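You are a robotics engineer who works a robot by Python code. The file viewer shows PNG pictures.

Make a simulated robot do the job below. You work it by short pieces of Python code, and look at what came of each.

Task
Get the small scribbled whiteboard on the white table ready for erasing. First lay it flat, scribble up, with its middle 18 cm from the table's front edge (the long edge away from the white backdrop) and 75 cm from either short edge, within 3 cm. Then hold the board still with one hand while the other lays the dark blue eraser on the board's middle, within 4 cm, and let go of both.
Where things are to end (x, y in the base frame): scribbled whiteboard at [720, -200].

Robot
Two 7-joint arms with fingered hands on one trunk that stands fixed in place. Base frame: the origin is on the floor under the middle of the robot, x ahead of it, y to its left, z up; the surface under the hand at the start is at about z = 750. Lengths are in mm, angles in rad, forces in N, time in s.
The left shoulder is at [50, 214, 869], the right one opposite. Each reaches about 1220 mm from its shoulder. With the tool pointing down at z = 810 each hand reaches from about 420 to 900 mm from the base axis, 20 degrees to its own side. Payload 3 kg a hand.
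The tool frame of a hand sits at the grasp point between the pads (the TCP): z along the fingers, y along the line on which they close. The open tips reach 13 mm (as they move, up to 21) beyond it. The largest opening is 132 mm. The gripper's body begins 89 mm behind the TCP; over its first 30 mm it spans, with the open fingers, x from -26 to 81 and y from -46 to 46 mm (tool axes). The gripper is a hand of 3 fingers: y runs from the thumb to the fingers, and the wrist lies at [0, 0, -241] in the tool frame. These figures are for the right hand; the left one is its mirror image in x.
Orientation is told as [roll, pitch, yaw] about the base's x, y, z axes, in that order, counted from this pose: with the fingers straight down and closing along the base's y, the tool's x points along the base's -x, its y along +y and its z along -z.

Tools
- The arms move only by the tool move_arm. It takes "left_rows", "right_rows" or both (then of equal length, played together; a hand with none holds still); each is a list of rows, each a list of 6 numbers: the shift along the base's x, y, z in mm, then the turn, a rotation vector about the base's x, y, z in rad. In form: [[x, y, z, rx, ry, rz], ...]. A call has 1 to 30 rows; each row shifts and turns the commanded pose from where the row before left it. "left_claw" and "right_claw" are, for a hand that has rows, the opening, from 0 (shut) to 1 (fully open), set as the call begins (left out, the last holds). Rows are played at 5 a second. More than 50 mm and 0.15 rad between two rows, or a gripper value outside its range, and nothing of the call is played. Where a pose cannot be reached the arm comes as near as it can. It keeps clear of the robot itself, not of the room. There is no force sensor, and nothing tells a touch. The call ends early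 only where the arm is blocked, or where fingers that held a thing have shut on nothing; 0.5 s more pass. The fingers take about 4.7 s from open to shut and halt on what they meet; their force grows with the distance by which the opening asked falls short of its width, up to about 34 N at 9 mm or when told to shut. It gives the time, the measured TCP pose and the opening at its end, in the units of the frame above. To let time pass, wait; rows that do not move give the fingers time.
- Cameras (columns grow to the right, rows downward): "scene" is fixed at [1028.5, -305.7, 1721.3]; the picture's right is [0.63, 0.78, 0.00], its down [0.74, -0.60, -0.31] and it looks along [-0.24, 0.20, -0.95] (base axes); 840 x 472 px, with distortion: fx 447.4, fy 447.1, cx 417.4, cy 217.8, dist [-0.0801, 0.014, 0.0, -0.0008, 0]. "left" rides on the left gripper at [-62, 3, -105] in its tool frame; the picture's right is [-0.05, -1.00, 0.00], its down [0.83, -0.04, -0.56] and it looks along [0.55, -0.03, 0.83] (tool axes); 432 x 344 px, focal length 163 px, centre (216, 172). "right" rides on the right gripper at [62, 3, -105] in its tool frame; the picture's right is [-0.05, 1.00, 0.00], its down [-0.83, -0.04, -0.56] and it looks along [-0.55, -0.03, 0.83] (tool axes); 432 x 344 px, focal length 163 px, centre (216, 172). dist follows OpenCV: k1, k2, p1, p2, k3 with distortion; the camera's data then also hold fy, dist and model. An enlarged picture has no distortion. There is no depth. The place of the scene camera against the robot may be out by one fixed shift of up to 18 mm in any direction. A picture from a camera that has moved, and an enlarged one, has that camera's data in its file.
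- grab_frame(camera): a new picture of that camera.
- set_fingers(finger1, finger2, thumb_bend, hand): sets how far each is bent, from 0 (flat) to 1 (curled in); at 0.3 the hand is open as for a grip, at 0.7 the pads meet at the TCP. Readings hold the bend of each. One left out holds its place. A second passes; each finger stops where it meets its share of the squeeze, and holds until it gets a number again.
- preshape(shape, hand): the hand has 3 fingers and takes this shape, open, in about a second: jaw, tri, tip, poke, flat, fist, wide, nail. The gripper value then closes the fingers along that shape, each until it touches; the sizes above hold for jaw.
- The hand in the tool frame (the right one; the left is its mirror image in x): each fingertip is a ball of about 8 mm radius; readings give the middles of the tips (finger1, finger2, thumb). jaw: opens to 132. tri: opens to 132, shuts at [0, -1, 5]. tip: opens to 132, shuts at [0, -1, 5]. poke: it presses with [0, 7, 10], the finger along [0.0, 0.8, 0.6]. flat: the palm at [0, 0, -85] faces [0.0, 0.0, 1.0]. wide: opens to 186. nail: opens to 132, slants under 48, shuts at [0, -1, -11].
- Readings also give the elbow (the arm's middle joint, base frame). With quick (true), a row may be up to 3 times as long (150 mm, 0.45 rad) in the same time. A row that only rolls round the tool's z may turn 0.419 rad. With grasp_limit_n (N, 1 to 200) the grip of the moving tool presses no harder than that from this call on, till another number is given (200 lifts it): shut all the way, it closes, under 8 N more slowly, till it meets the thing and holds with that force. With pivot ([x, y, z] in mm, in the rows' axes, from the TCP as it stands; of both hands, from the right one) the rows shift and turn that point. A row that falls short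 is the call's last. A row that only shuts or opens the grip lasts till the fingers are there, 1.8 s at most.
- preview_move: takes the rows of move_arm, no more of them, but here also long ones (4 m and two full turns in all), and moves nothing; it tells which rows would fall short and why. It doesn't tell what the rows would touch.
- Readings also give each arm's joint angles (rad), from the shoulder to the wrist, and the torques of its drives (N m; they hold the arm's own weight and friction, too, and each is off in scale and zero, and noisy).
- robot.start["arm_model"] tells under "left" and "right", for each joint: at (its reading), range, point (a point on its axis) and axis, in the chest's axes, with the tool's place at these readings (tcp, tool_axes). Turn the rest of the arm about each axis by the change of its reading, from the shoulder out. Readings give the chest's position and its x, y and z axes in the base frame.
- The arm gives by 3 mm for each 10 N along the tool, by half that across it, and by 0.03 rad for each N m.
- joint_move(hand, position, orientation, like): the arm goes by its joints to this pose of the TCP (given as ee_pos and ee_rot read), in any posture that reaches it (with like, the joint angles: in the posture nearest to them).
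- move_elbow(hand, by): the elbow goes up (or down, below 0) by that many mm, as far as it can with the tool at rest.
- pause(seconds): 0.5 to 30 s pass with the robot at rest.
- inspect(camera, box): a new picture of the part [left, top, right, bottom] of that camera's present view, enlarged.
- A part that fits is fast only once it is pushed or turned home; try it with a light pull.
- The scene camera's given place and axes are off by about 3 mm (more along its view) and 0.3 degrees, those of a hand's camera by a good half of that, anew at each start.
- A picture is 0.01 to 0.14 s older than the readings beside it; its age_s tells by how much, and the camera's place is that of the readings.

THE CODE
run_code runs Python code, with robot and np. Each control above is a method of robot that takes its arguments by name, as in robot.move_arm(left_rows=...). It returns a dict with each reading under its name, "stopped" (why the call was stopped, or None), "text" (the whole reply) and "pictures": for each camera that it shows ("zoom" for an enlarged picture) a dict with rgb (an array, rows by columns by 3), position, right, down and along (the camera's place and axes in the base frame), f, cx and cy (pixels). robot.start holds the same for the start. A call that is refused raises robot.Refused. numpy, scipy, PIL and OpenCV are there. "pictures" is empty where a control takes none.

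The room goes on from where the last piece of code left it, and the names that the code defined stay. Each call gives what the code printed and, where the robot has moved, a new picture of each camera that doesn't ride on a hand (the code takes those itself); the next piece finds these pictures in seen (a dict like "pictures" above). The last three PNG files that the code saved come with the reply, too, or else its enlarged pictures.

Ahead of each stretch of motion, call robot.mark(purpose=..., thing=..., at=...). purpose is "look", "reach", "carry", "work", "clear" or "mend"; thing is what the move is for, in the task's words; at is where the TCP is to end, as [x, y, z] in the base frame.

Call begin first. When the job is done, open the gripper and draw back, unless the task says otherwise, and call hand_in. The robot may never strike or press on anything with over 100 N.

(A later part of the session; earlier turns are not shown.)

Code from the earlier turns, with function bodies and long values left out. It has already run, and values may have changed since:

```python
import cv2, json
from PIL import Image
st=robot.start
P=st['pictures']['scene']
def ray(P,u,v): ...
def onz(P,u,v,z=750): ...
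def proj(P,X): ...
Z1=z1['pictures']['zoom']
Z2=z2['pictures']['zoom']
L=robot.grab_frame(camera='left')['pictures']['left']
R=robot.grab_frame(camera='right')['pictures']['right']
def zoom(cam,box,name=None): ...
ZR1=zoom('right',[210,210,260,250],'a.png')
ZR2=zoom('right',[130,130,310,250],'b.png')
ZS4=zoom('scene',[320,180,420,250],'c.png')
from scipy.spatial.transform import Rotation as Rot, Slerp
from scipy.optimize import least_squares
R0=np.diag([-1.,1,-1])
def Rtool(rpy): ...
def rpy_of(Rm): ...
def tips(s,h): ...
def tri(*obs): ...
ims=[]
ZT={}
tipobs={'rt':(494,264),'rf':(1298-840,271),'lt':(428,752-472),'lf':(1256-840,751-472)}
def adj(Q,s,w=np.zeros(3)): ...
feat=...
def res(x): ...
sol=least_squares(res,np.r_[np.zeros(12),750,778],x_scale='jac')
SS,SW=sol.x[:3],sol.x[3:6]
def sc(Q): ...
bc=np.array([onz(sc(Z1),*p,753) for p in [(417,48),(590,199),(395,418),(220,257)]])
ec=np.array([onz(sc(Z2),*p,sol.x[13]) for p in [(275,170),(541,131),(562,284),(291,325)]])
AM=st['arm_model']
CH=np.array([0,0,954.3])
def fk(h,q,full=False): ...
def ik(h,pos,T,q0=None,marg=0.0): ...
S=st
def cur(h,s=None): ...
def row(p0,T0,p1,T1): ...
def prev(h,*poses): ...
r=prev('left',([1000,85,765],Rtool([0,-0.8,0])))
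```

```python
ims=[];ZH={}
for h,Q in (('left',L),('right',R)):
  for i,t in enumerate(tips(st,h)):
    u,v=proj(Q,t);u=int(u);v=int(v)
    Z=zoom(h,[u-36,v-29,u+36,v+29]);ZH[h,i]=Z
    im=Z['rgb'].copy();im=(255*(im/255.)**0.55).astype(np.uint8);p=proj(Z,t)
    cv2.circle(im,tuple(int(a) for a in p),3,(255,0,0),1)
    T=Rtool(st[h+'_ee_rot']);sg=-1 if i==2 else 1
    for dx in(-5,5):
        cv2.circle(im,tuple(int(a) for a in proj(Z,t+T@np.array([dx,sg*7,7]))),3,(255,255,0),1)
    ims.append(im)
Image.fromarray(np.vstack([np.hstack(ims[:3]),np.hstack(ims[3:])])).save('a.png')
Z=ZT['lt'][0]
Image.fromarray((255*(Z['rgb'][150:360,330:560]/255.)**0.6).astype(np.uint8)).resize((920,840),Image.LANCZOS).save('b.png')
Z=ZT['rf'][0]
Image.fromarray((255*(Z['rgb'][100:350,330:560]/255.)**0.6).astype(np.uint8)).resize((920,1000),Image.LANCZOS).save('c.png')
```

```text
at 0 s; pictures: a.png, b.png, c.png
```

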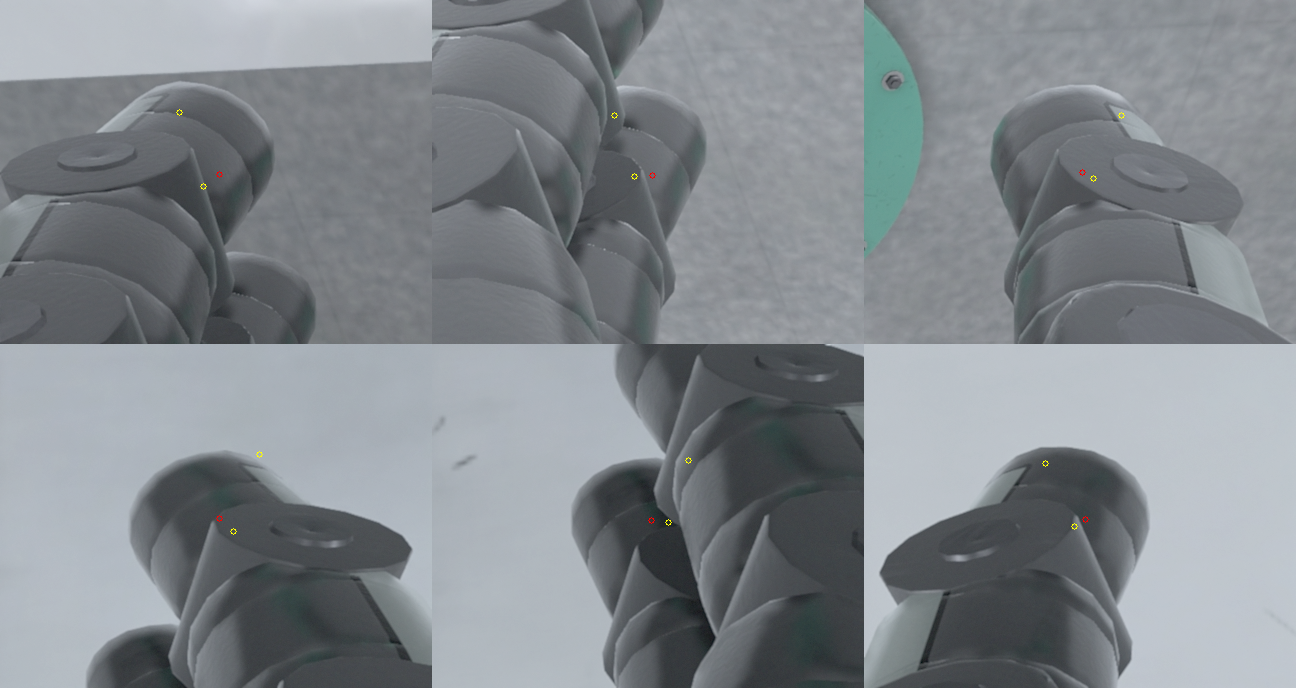

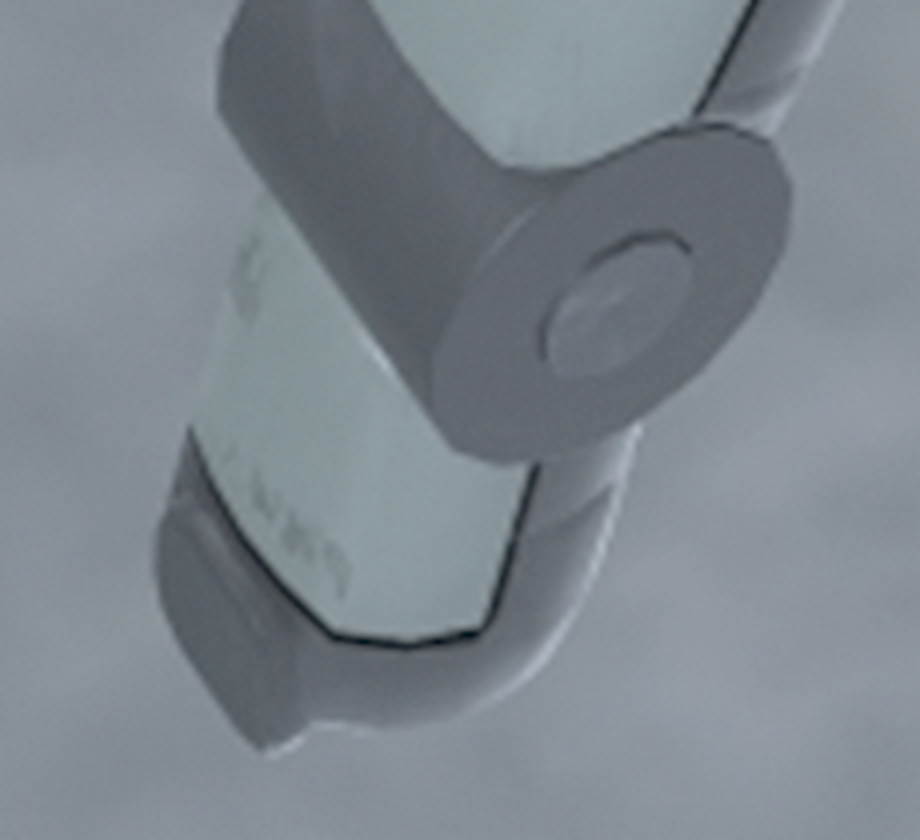

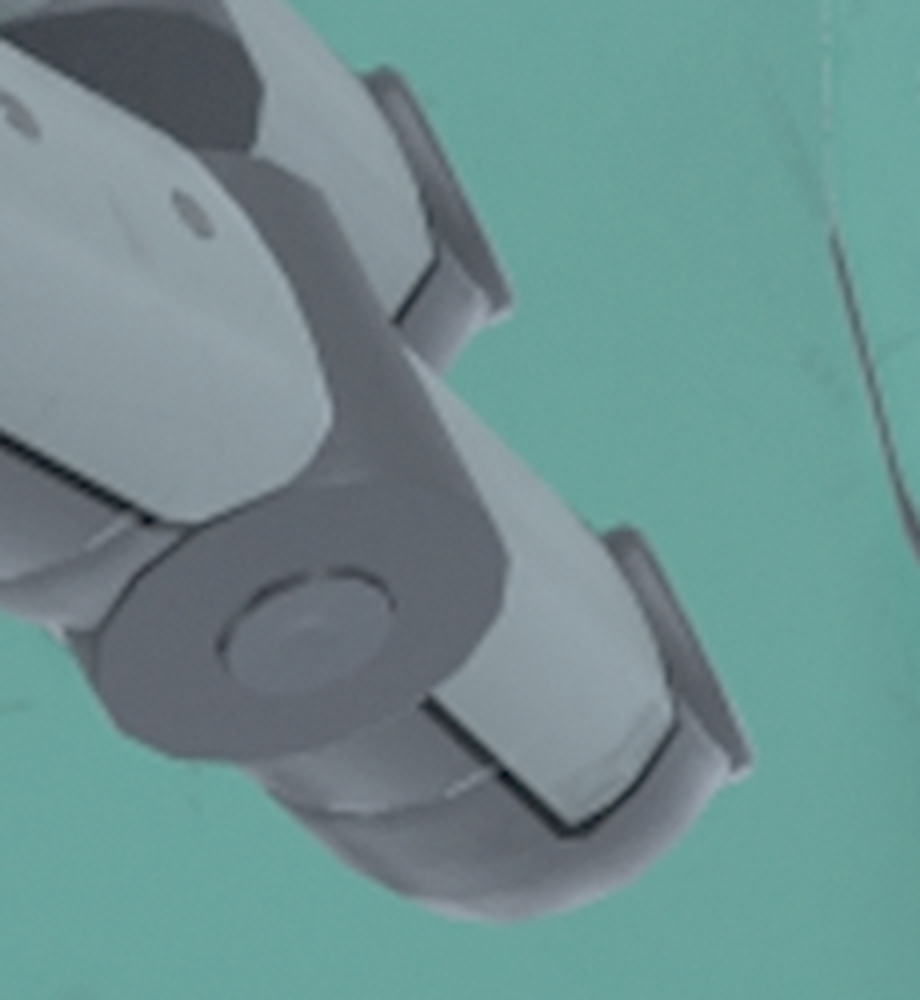

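```python
# nail corners relative to the ball's middle
Z,t=ZT['rf'];T=Rtool(st['right_ee_rot']);c0=np.array(tipobs['rf'])-proj(Z,t)
Z_,t_=ZT['lt'];T_=Rtool(st['left_ee_rot']);c1=np.array(tipobs['lt'])-proj(Z_,t_)
Z3,t3=ZT['rt'];c3=np.array(tipobs['rt'])-proj(Z3,t3)
def f(x):
    w,y,z=x
    return np.r_[proj(Z,t+T@[-w,y,z])+c0-[330+748/4,100+772/4],proj(Z,t+T@[w,y,z])+c0-[330+632/4,100+528/4],
                 proj(Z_,t_+1.12*T_@[-w,-y,z])+c1-[330+265/4,150+755/4],proj(Z3,t3+1.12*T@[-w,-y,z])+c3-[459,323]]
s=least_squares(f,[5,7,7]);print('nail',s.x,s.fun)
def lean(psi,th,al=0): return (Rot.from_euler('z',psi)*Rot.from_euler('y',-th)*Rot.from_euler('z',al)).as_matrix()@R0
F2=np.array([12,8,5.])
for th in (.6,.65,.7):
    T1=lean(-0.18,th,-0.27);p1=np.array([1015,48,761])-T1@F2
    T2=lean(-0.75,th,-0.27);p2=np.array([688,-238,761])-T2@F2
    T3=lean(-1.47,.45,-0.13)
    print(th,prev('left',(p1+[-50,10,70],T1),(p1,T1),(p2,T2),(p2+[0,20,40],T2),([712,-128,800],T3),([712,-128,772],T3))['text'])
for th in (.55,.6,.63,.66,.7):
    T1=lean(-0.543,th)
    print(th,prev('right',([975,-347,840],T1),([1002,-362,775],T1),([985,-355,830],T1),([720,-205,830],lean(1.2,th)),([720,-205,778],lean(1.2,th)))['text'])
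```

```text
nail [5.257 7.257 2.301] [ 4.018 -8.302  5.029 -0.741  7.499 -4.635  5.615  4.034]
0.6 left hand would fall short: row 2 (row 2: the arm can't take that pose from this posture; short by 15.0 mm and 0.0 rad; another posture of the arm reaches the last pose)
left fingertips at the last pose, as now bent (base frame): [[786.0, -142.0, 777.0], [787.0, -121.0, 766.0], [637.0, -128.0, 764.0]]
0.65 every row is in reach
left fingertips at the last pose, as now bent (base frame): [[786.0, -142.0, 777.0], [787.0, -121.0, 766.0], [637.0, -128.0, 764.0]]
0.7 every row is in reach
left fingertips at the last pose, as now bent (base frame): [[786.0, -142.0, 777.0], [787.0, -121.0, 766.0], [637.0, -128.0, 764.0]]
0.55 right hand would fall short: row 2, 3, 4, 5 (row 2: the arm can't take that pose from this posture; short by 36.0 mm and 0.0 rad; another posture of the arm reaches the last pose)
right fingertips at the last pose, as now bent (base frame): [[648.0, -186.0, 767.0], [655.0, -167.0, 779.0], [790.0, -232.0, 774.0]]
0.6 right hand would fall short: row 2, 4, 5 (row 2: the arm can't take that pose from this posture; short by 6.0 mm and 0.0 rad; another posture of the arm reaches the last pose)
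right fingertips at the last pose, as now bent (base frame): [[648.0, -186.0, 766.0], [655.0, -167.0, 780.0], [790.0, -231.0, 774.0]]
0.63 right hand would fall short: row 4, 5 (row 4: joint 3, 7 at its end (1 is at the shoulder); short by 49.0 mm and 0.279 rad; another posture of the arm reaches the last pose)
right fingertips at the last pose, as now bent (base frame): [[648.0, -186.0, 766.0], [655.0, -168.0, 780.0], [790.0, -231.0, 774.0]]
0.66 right hand would fall short: row 4, 5 (row 4: joint 3, 7 at its end (1 is at the shoulder); short by 54.0 mm and 0.332 rad; another posture of the arm reaches the last pose)
right fingertips at the last pose, as now bent (base frame): [[648.0, -185.0, 766.0], [655.0, -168.0, 781.0], [790.0, -231.0, 774.0]]
0.7 right hand would fall short: row 4, 5 (row 4: joint 3, 7 at its end (1 is at the shoulder); short by 65.0 mm and 0.384 rad; another posture of the arm reaches the last pose)
right fingertips at the last pose, as now bent (base frame): [[649.0, -185.0, 766.0], [655.0, -168.0, 781.0], [791.0, -231.0, 774.0]]
at 0 s; pictures: scene
```

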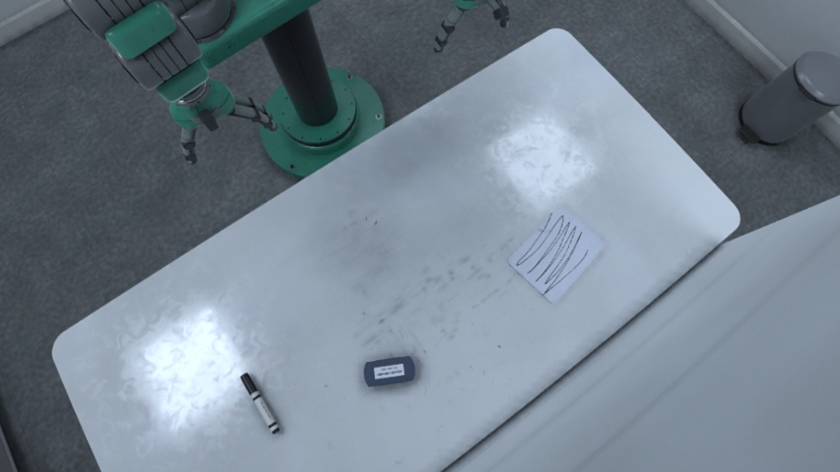

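```python
th=.66;T1=lean(-0.543,th)
for psi in (0.1,0.4,0.55,0.7,0.8,0.9):
    print(psi,prev('right',([975,-347,840],T1),([1002,-362,775],T1),([985,-355,830],T1),([720,-205,830],lean(psi,th)),([720,-205,778],lean(psi,th)))['text'].split('\n')[0])
for psi in (1.0,1.3,1.6):
    T1=lean(-0.543,th,-np.pi)
    print('flip',psi,prev('right',([750,-340,950],lean(-0.35,th/2,-np.pi/2)),([975,-347,840],T1),([1002,-362,775],T1),([985,-355,830],T1),([720,-205,830],lean(psi,th,-np.pi)),([720,-205,778],lean(psi,th,-np.pi)))['text'].split('\n')[0])
```

```text
0.1 every row is in reach
0.4 every row is in reach
0.55 every row is in reach
0.7 every row is in reach
0.8 every row is in reach
0.9 every row is in reach
flip 1.0 every row is in reach
flip 1.3 every row is in reach
flip 1.6 every row is in reach
at 0 s; pictures: scene
```

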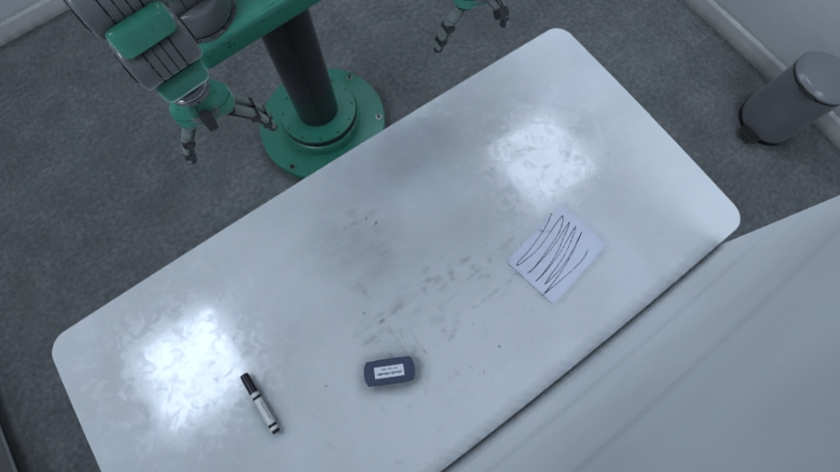

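```python
from scipy.special import comb
CMD={h:cur(h) for h in('left','right')}
def path(h,p1,T1=None,via=(),n=None,vmax=42,wmax=0.13,rot_end=1.0,rot_start=0.0):
    p0,T0=CMD[h];T1=T0 if T1 is None else T1
    C=np.array([p0,*via,p1],float);k=len(C)-1;rv=Rot.from_matrix(T1@T0.T).as_rotvec()
    for N in ([n] if n else range(2,31)):
        u=np.linspace(0,1,N+1);s=0.25*u+0.75*(3*u**2-2*u**3)
        ps=sum(comb(k,i)*((1-s)**(k-i)*s**i)[:,None]*C[i] for i in range(k+1))
        sr=np.clip((s-rot_start)/(rot_end-rot_start),0,1)
        rows=np.c_[np.diff(ps,axis=0),np.diff(sr)[:,None]*rv]
        if np.linalg.norm(rows[:,:3],axis=1).max()<=vmax and np.linalg.norm(rows[:,3:],axis=1).max()<=wmax:break
    return rows.tolist()
def show(h):
    p,T=cur(h);print('t',S['t'],'stopped',S['stopped'],h,p,'err',p-CMD[h][0],'rot err',Rot.from_matrix(T@CMD[h][1].T).as_rotvec(),'w',S[h+'_grip_width'])
    print(' tips',tips(S,h).round(1).tolist(),'\n q',S[h+'_joint angles'],'tau',S[h+'_joint torques'])
def go(**kw):
    global S
    S=robot.move_arm(**kw)
    for h in('left','right'):
        if h+'_rows' in kw:
            p,T=CMD[h]
            for r in kw[h+'_rows']: p=p+r[:3];T=Rot.from_rotvec(r[3:]).as_matrix()@T
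            CMD[h]=(p,T);show(h)
    if S['stopped']: print(S['text'])
    return S
TL=lean(-0.28,0.7,-0.14)
MID=np.array([6,0,12.5])
pL=np.array([1013,72,761.5])-TL@MID
rows=path('left',pL+[0,0,28],TL,via=[pL+[-70,15,170]],rot_end=0.95)
TL2=Rot.from_euler('z',-0.175).as_matrix()@TL
print(len(rows),robot.preview_move(left_rows=rows)['text'])
pv=prev('left',(pL+[0,0,28],TL),(pL-[0,0,6],TL),(pL+[-329,-280,-6],TL2));print(pv['text'])
assert 'every row' in pv['text']
robot.mark(purpose='reach',thing='scribbled whiteboard',at=pL.tolist())
go(left_rows=rows,left_claw=0.5)
print(S['text'])
L1=robot.grab_frame(camera='left')['pictures']['left']
Image.fromarray(L1['rgb']).resize((1296,1032),Image.LANCZOS).save('l.png')
ZB=zoom('scene',[490,190,630,320],'a.png')
```

```text
17 every row is in reach
left fingertips at the last pose, as now bent (base frame): [[1049.0, 135.0, 813.0], [1032.0, 144.0, 798.0], [984.0, 2.0, 793.0]]
every row is in reach
left fingertips at the last pose, as now bent (base frame): [[730.0, -152.0, 779.0], [715.0, -141.0, 764.0], [643.0, -272.0, 759.0]]
t 3.9 stopped None left [1008.5   71.4  803.3] err [-0.897 -0.765  0.412] rot err [ 0.004  0.002 -0.004] w 66.1
 tips [[1035.6, 104.5, 811.1], [1018.8, 112.1, 794.7], [995.0, 31.9, 796.9]] 
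 q [-0.01, 0.478, -0.07, 0.08, 0.155, 0.232, 1.218] tau [1.69, -36.4, 1.34, -9.12, 0.18, -0.16, -0.1]
t: 3.9
left_ee_pos: [1008.5, 71.4, 803.3]
left_ee_rot: [0.12, -0.688, -0.468]
left_grip_width: 66.1
left_shape: jaw
left_bend: [0.5, 0.5, 0.5]
left_fingertips: [[-12.1, 41.5, 4.9], [12.5, 40.6, 5.7], [-0.4, -42.1, 3.6]]
left_joint angles: [-0.01, 0.478, -0.07, 0.08, 0.155, 0.232, 1.218]
left_joint torques: [1.69, -36.4, 1.34, -9.12, 0.18, -0.16, -0.1]
left_elbow: [596.3, 158.4, 1088.0]
right_ee_pos: [537.5, -328.3, 1044.6]
right_ee_rot: [0.0, -0.002, -0.17]
right_grip_width: 131.8
right_shape: jaw
right_bend: [0.3, 0.3, 0.3]
right_fingertips: [[12.5, 73.8, 4.6], [-11.8, 74.7, 5.7], [0.0, -75.9, 4.7]]
right_joint angles: [-0.091, 0.077, 0.274, 0.363, -0.539, 0.48, -1.37]
right_joint torques: [-1.33, -8.94, -3.51, -3.68, -0.05, 0.21, -0.1]
right_elbow: [301.7, -337.7, 1416.6]
left joints allow a turn about the tool's z of: [4.363, -1.92]
chest position: [0.7, -0.1, 954.6]
chest axes: [[1.0, 0.0, 0.0], [0.0, 1.0, 0.0], [0.0, 0.0, 1.0]]
at 4 s; pictures: scene, l.png, a.png
```

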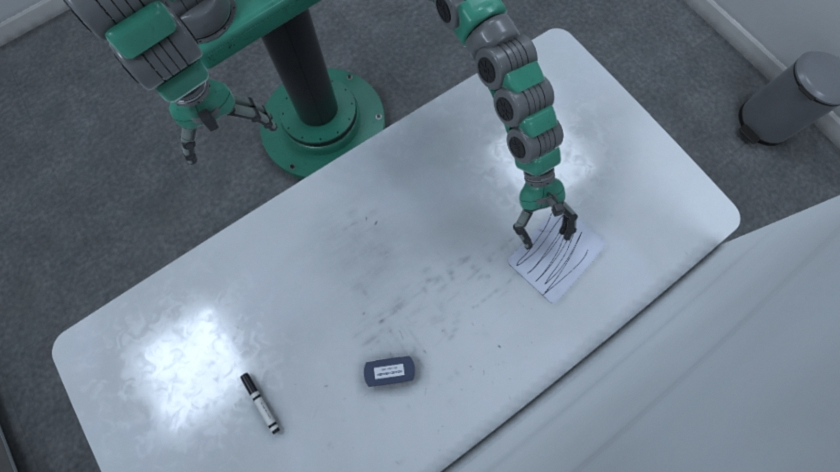

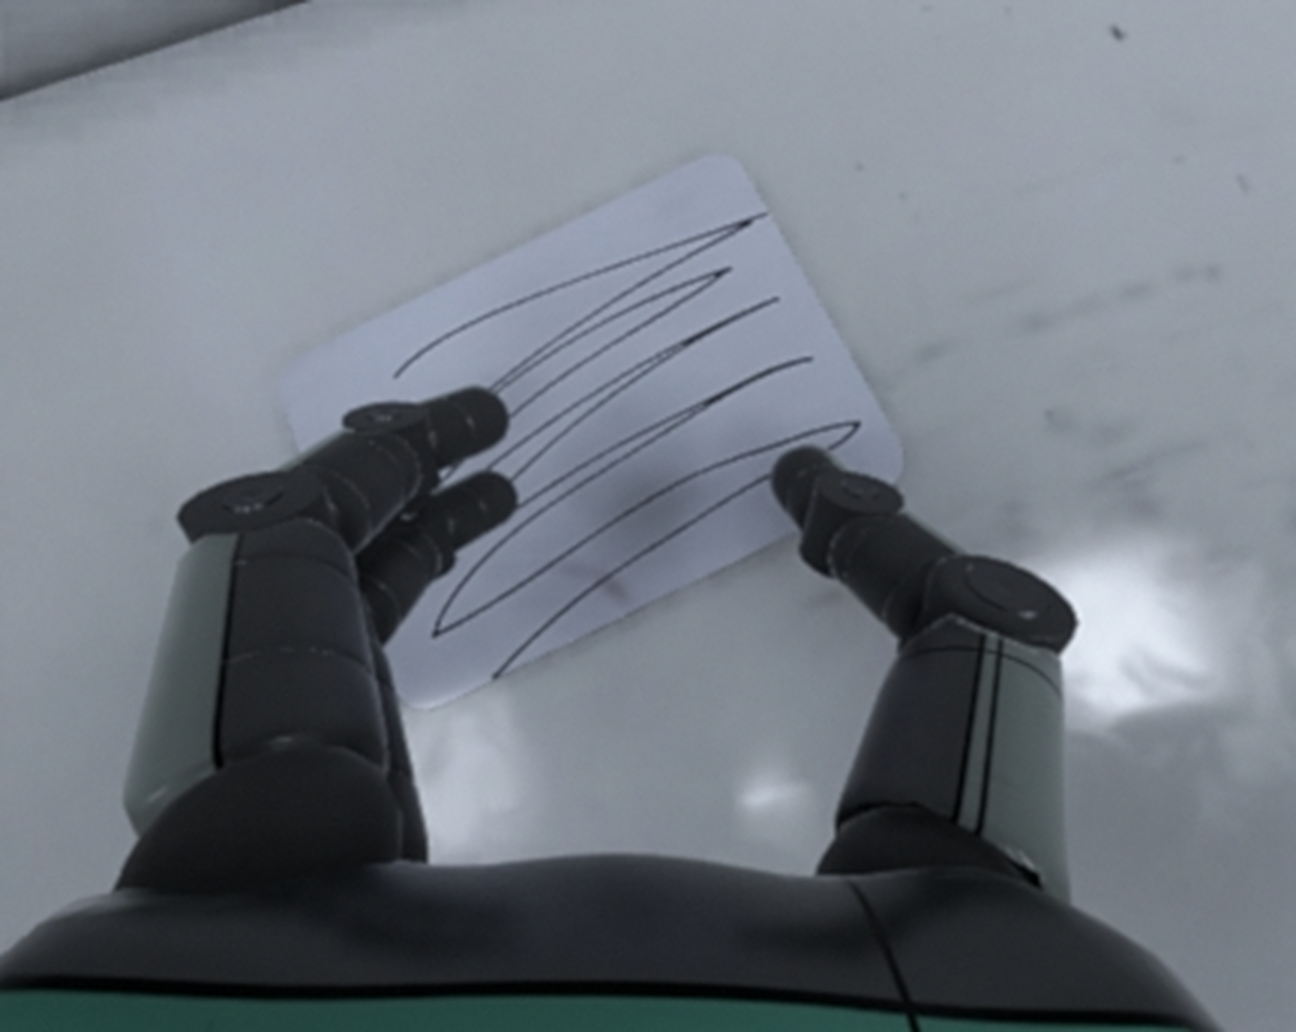

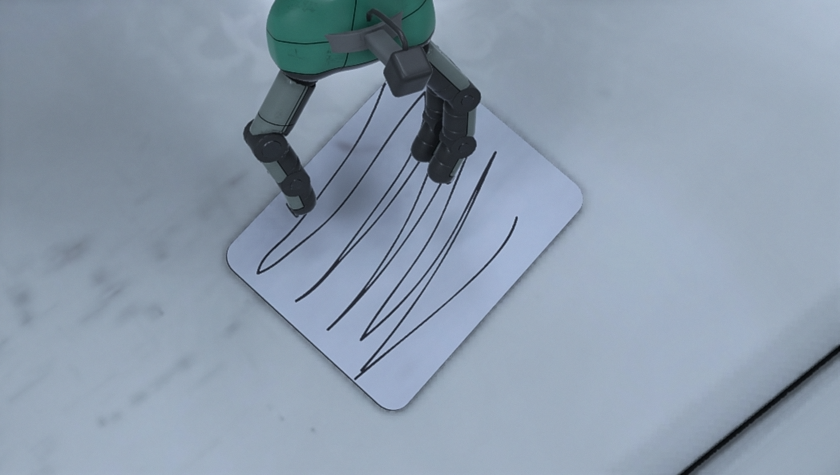

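```python
pairs=[((355,379),(766,214)),((361,340),(731,269)),((328,329),(778,299)),((296,301),(811,358)),((258,273),(859,424)),((517,217),(396,377)),((425,92),(435,635)),((385,83),(496,677))]
for z in (748,751,754,757):
    A=np.array([onz(sc(Z1),*a,z) for a,b in pairs]);B=np.array([onz(L1,b[0]/3,b[1]/3,z) for a,b in pairs])
    print(z,'scale',np.linalg.norm(B-B.mean(0))/np.linalg.norm(A-A.mean(0)),'shift',(B-A).mean(0),'res',np.abs((B-A)-(B-A).mean(0)).max())
u,v=proj(sc(P),tips(S,'left')[1:].mean(0));u=int(u);v=int(v)
Z=zoom('scene',[u-35,v-20,u+35,v+20]);im=(255*(Z['rgb']/255.)**0.55).astype(np.uint8)
for t in tips(S,'left'):
    cv2.circle(im,tuple(int(a) for a in proj(sc(Z),t)),int(8*Z['f']/((t-Z['position'])@Z['along'])),(255,0,0),1)
Image.fromarray(im[50:400,150:700]).resize((1650,1050),Image.LANCZOS).save('a.png')
ims=[]
for i in (1,2):
    t=tips(S,'left')[i];u,v=proj(L1,t);u=int(u);v=int(v)
    Z=zoom('left',[u-36,v-29,u+36,v+29]);ims.append((255*(Z['rgb']/255.)**0.55).astype(np.uint8))
Image.fromarray(np.hstack(ims)).save('b.png')
```

```text
748 scale 1.015468833111101 shift [ 5.288 -1.303  0.   ] res 1.9352418115398429
751 scale 1.0011156766868614 shift [4.311 0.074 0.   ] res 0.6528557283945418
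754 scale 0.9866746743292851 shift [3.334 1.451 0.   ] res 1.339799774149327
757 scale 0.9721450170948293 shift [2.356 2.827 0.   ] res 2.5194400441125246
at 4 s; pictures: a.png, b.png
```

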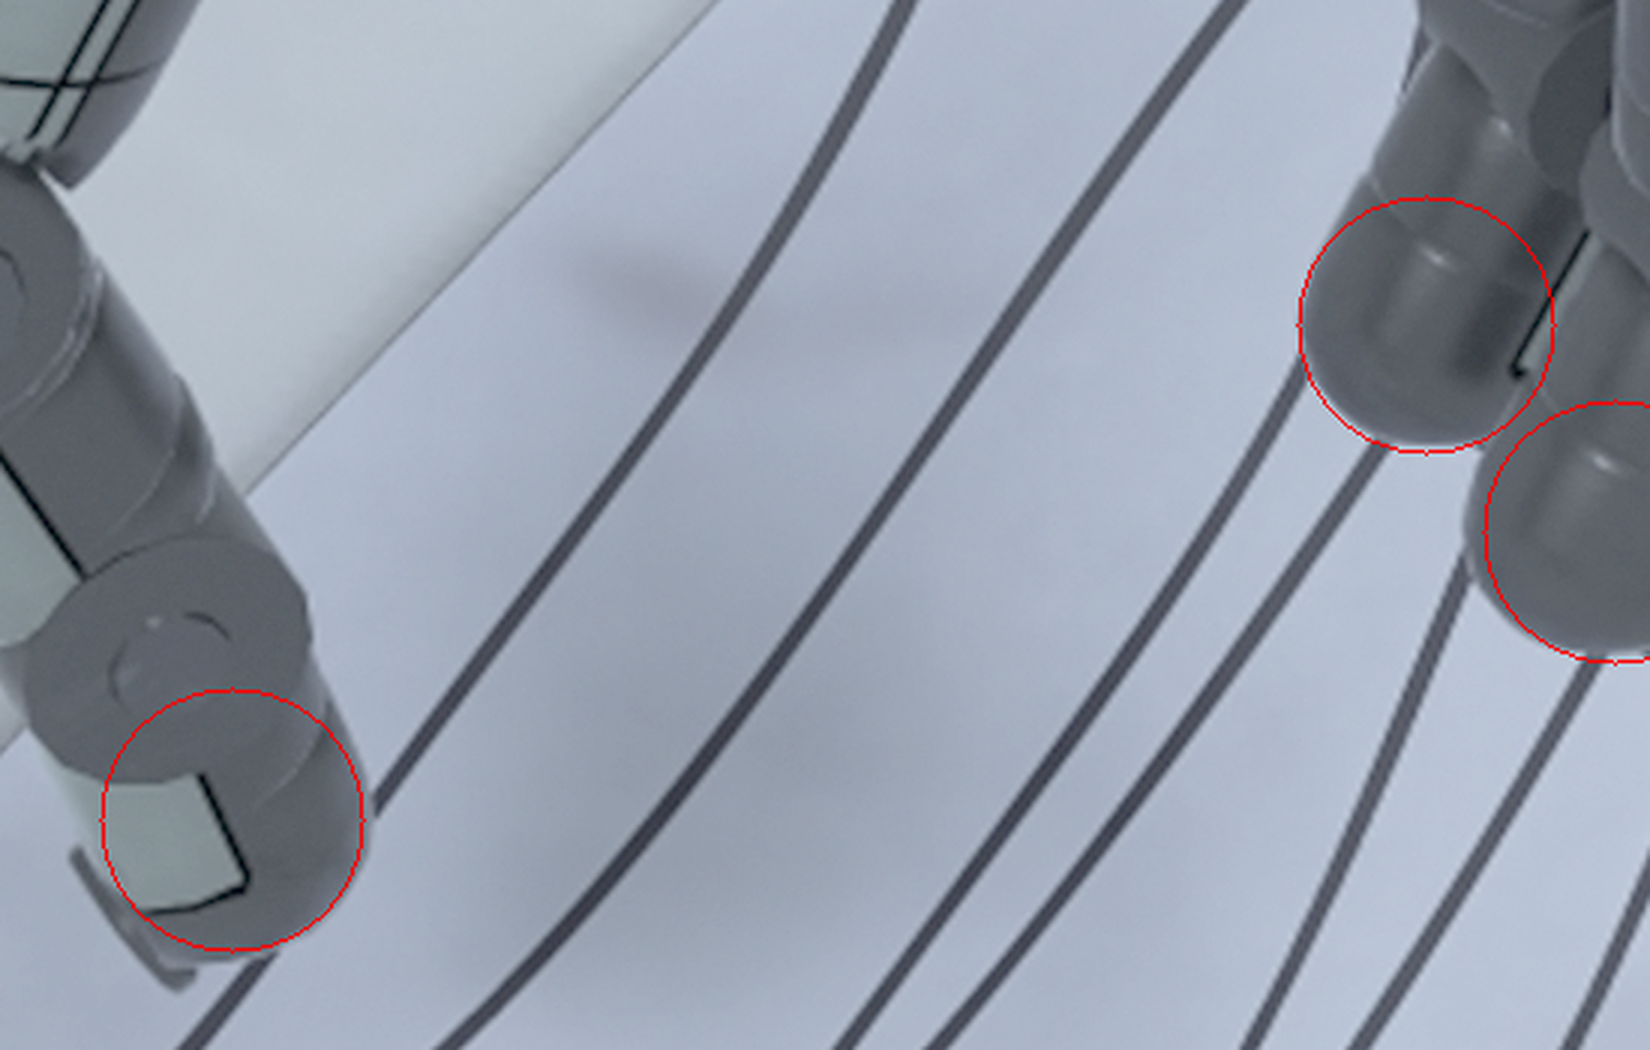

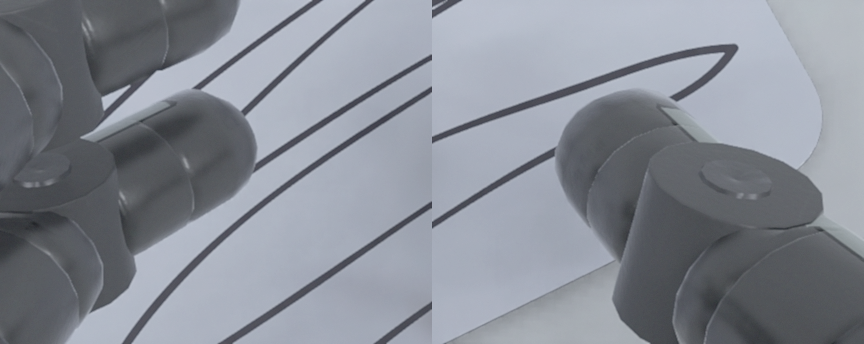

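```python
robot.mark(purpose='reach',thing='scribbled whiteboard',at=(CMD['left'][0]+[4,0,-36]).tolist())
go(left_rows=[[1,0,-8,0,0,0],[2,0,-12,0,0,0],[1,0,-8,0,0,0],[0,0,-4,0,0,0],[0,0,-2,0,0,0],[0,0,-1.5,0,0,0]])
print(S['left_fingertips'])
L2=robot.grab_frame(camera='left')['pictures']['left']
Image.fromarray(L2['rgb']).resize((1296,1032),Image.LANCZOS).save('l.png')
```

```text
t 5.3 stopped None left [1013.3   71.8  772.1] err [-0.097 -0.365  4.712] rot err [-0.004 -0.005 -0.003] w 65.9
 tips [[1040.4, 105.0, 779.8], [1023.7, 112.4, 763.3], [999.9, 32.2, 765.9]] 
 q [-0.014, 0.501, -0.066, 0.068, 0.155, 0.223, 1.211] tau [2.34, -6.2, 1.32, 14.22, -0.38, 2.35, -0.26]
[[-12.1, 41.5, 4.9], [12.5, 40.6, 5.7], [-0.4, -42.1, 3.6]]
at 5 s; pictures: scene, l.png
```

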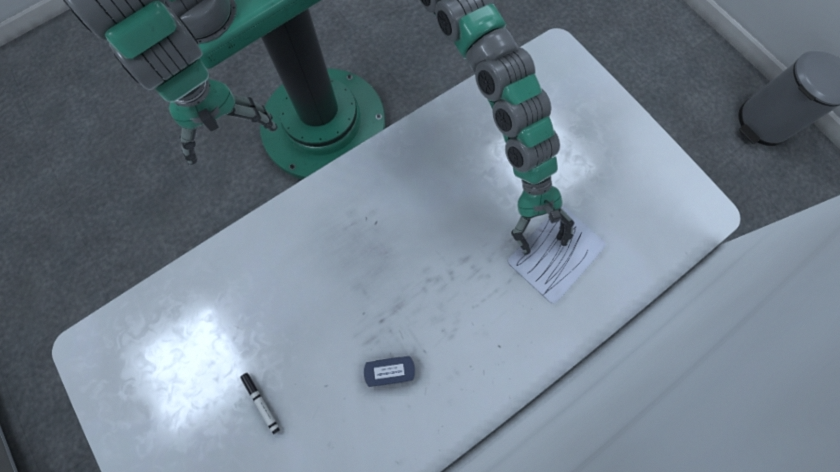

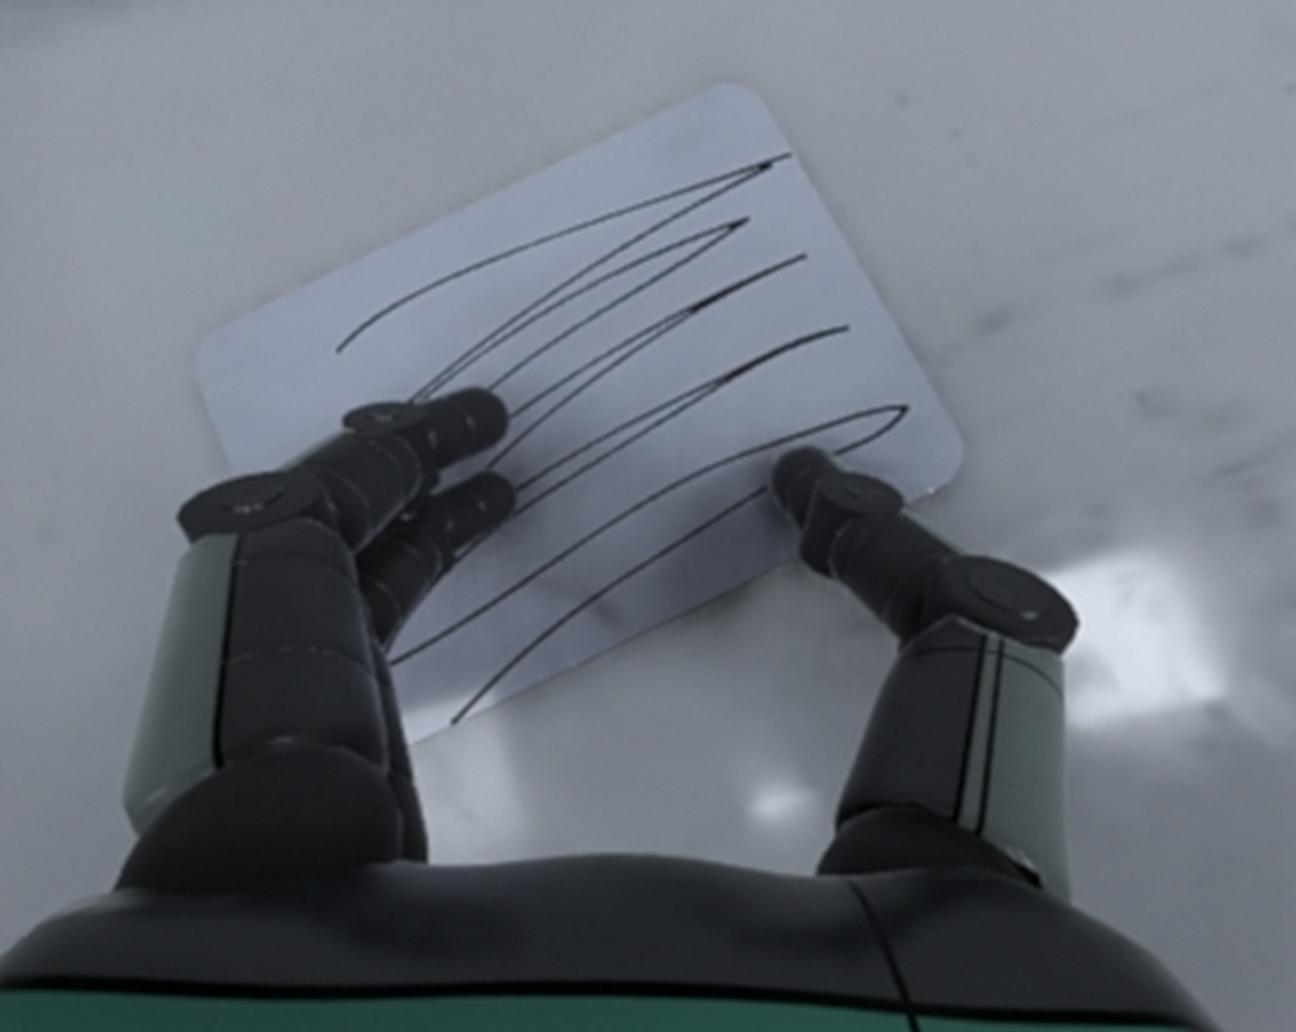

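```python
ZB_=754.
def rect(Q,c,half,z=ZB_,k=2):
    g=(np.arange(2*half*k)-half*k+.5)/k
    X,Y=np.meshgrid(c[0]+g,c[1]+g,indexing='ij')   # rows: x, cols: y
    D=np.stack([X,Y,np.full_like(X,z)],-1)-Q['position']
    w=D@Q['along'];u=Q['cx']+Q['f']*(D@Q['right'])/w;v=Q['cy']+Q['f']*(D@Q['down'])/w
    return cv2.remap(Q['rgb'],u.astype('f4'),v.astype('f4'),cv2.INTER_LINEAR,borderMode=cv2.BORDER_REPLICATE)
def lines(im):
    g=cv2.cvtColor(im,cv2.COLOR_RGB2GRAY);b=cv2.morphologyEx(g,cv2.MORPH_BLACKHAT,np.ones((11,11),np.uint8)).astype('f4')
    return cv2.GaussianBlur(b,(0,0),1.5)
BC0=np.array([onz(sc(Z1),*p,ZB_) for p in [(417,48),(590,199),(395,418),(220,257)]]).mean(0)
REF=lines(rect(sc(Z1),BC0,110))
def board(guess,Q=None,name=None):
    if Q is None:
        u,v=proj(sc(P),[*guess[:2],ZB_]);u=int(u);v=int(v)
        Q=sc(zoom('scene',[u-130,v-80,u+130,v+80],name))
    I=lines(rect(Q,guess,190));best=(-1,)
    for a in np.arange(-40,40.1,0.5):
        Tm=cv2.warpAffine(REF,cv2.getRotationMatrix2D((219.5,219.5),a,1),(440,440))
        m=cv2.matchTemplate(I,Tm,cv2.TM_CCOEFF_NORMED);_,mx,_,loc=cv2.minMaxLoc(m)
        if mx>best[0]:best=(mx,a,loc)
    mx,a,loc=best
    return np.array([guess[0]+(loc[1]-160)/2,guess[1]+(loc[0]-160)/2]),a,round(mx,2)
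b0=board(BC0);print('before',BC0,b0)
TGT=np.array([720,-200.]);d=(TGT-b0[0]);d/=np.linalg.norm(d)
robot.mark(purpose='carry',thing='scribbled whiteboard',at=[684,-208,770])
go(left_rows=[[d[0]*s,d[1]*s,dz,0,0,0] for s,dz in((2,2.0),(6,0.2),(10,0),(12,0),(10,0),(5,0))])
print(board(b0[0]+45*d,name='a.png'),b0[0]+45*d)
```

```text
before [1047.329   85.987  754.   ] (array([1047.329,   85.987]), np.float64(0.0), 0.86)
t 6.9 stopped None left [978.4  40.6 769.9] err [-1.109 -1.957  0.312] rot err [ 0.004 -0.004 -0.006] w 66.3
 tips [[1005.6, 73.6, 777.8], [988.7, 82.1, 761.9], [964.8, 1.1, 763.4]] 
 q [-0.042, 0.45, -0.082, 0.152, 0.162, 0.161, 1.244] tau [0.87, -28.56, 1.66, -1.19, -0.03, 0.14, -0.02]
(array([1046.941,   86.379]), np.float64(0.0), 0.95) [1013.441   56.379]
at 7 s; pictures: scene, a.png
```

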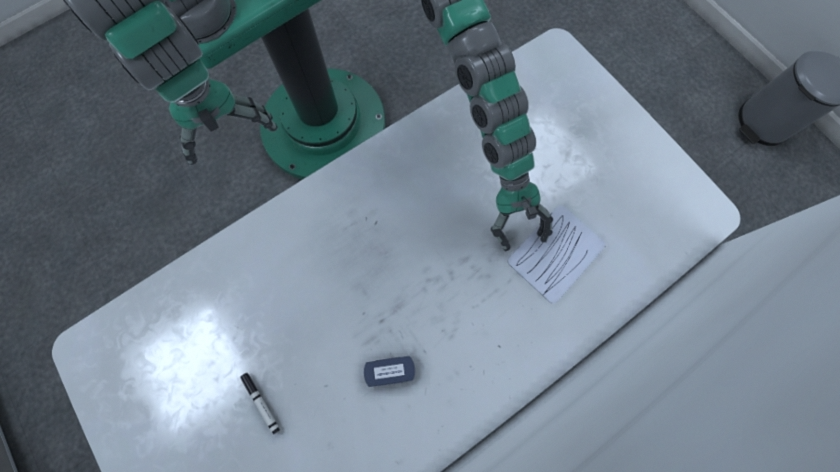

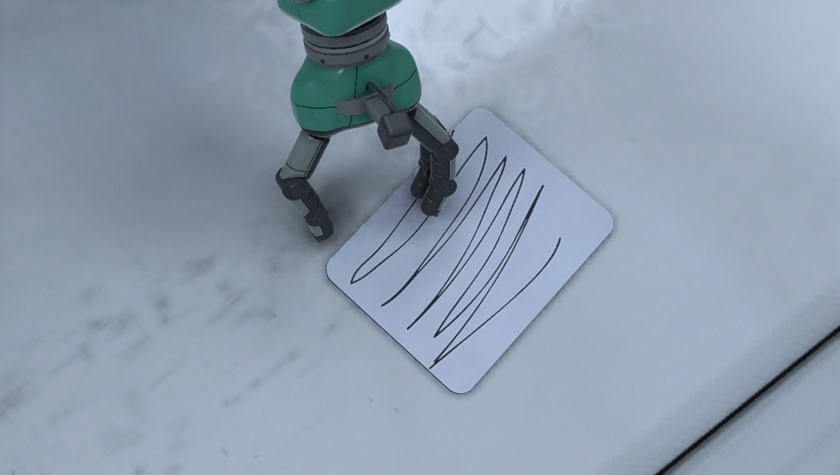

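```python
print(S['left_fingertips'],S['left_ee_rot'])
tp=tips(S,'left')
u,v=proj(sc(P),tp[1:].mean(0));u=int(u);v=int(v)
ZN=zoom('scene',[u-35,v-20,u+35,v+20]);im=(255*(ZN['rgb']/255.)**0.55).astype(np.uint8)
for t in tp:
    print(proj(sc(ZN),t))
    cv2.circle(im,tuple(int(round(a)) for a in proj(sc(ZN),t)),1,(255,0,0),1)
Image.fromarray(im[50:400,150:700]).resize((1650,1050),Image.LANCZOS).save('a.png')
print([proj(R,t) for t in tp])
u,v=proj(R,tp[1:].mean(0));u=int(u);v=int(v)
ZRN=zoom('right',[u-36,v-29,u+36,v+29])
Image.fromarray((255*(ZRN['rgb']/255.)**0.6).astype(np.uint8)).resize((1296,1032),Image.LANCZOS).save('b.png')
ZLN=zoom('left',[110,100,310,230])
Image.fromarray((255*(ZLN['rgb']/255.)**0.6).astype(np.uint8)).resize((1296,1032),Image.LANCZOS).save('c.png')
T=cur('left')[1];o,dv=ray(sc(ZN),*proj(sc(ZN),tp[2]));print('view dir in tool',T.T@dv,'down in tool',T.T@[0,0,-1])
for ax in range(3): print(ax,3*(proj(sc(ZN),tp[2]+T[:,ax])-proj(sc(ZN),tp[2])))
```

```text
[[-12.1, 41.5, 4.9], [12.6, 41.3, 5.1], [-0.4, -42.1, 3.6]] [0.124, -0.694, -0.473]
[666.232 232.446]
[614.098 161.983]
[221.322 324.864]
[array([365.055, 217.032]), array([365.537, 209.6  ]), array([341.39, 208.84])]
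view dir in tool [0.758 0.164 0.631] down in tool [ 0.64  -0.095  0.763]
0 [-5.167 -9.02 ]
1 [15.055 -4.736]
2 [ 2.311 12.075]
at 7 s; pictures: a.png, b.png, c.png
```

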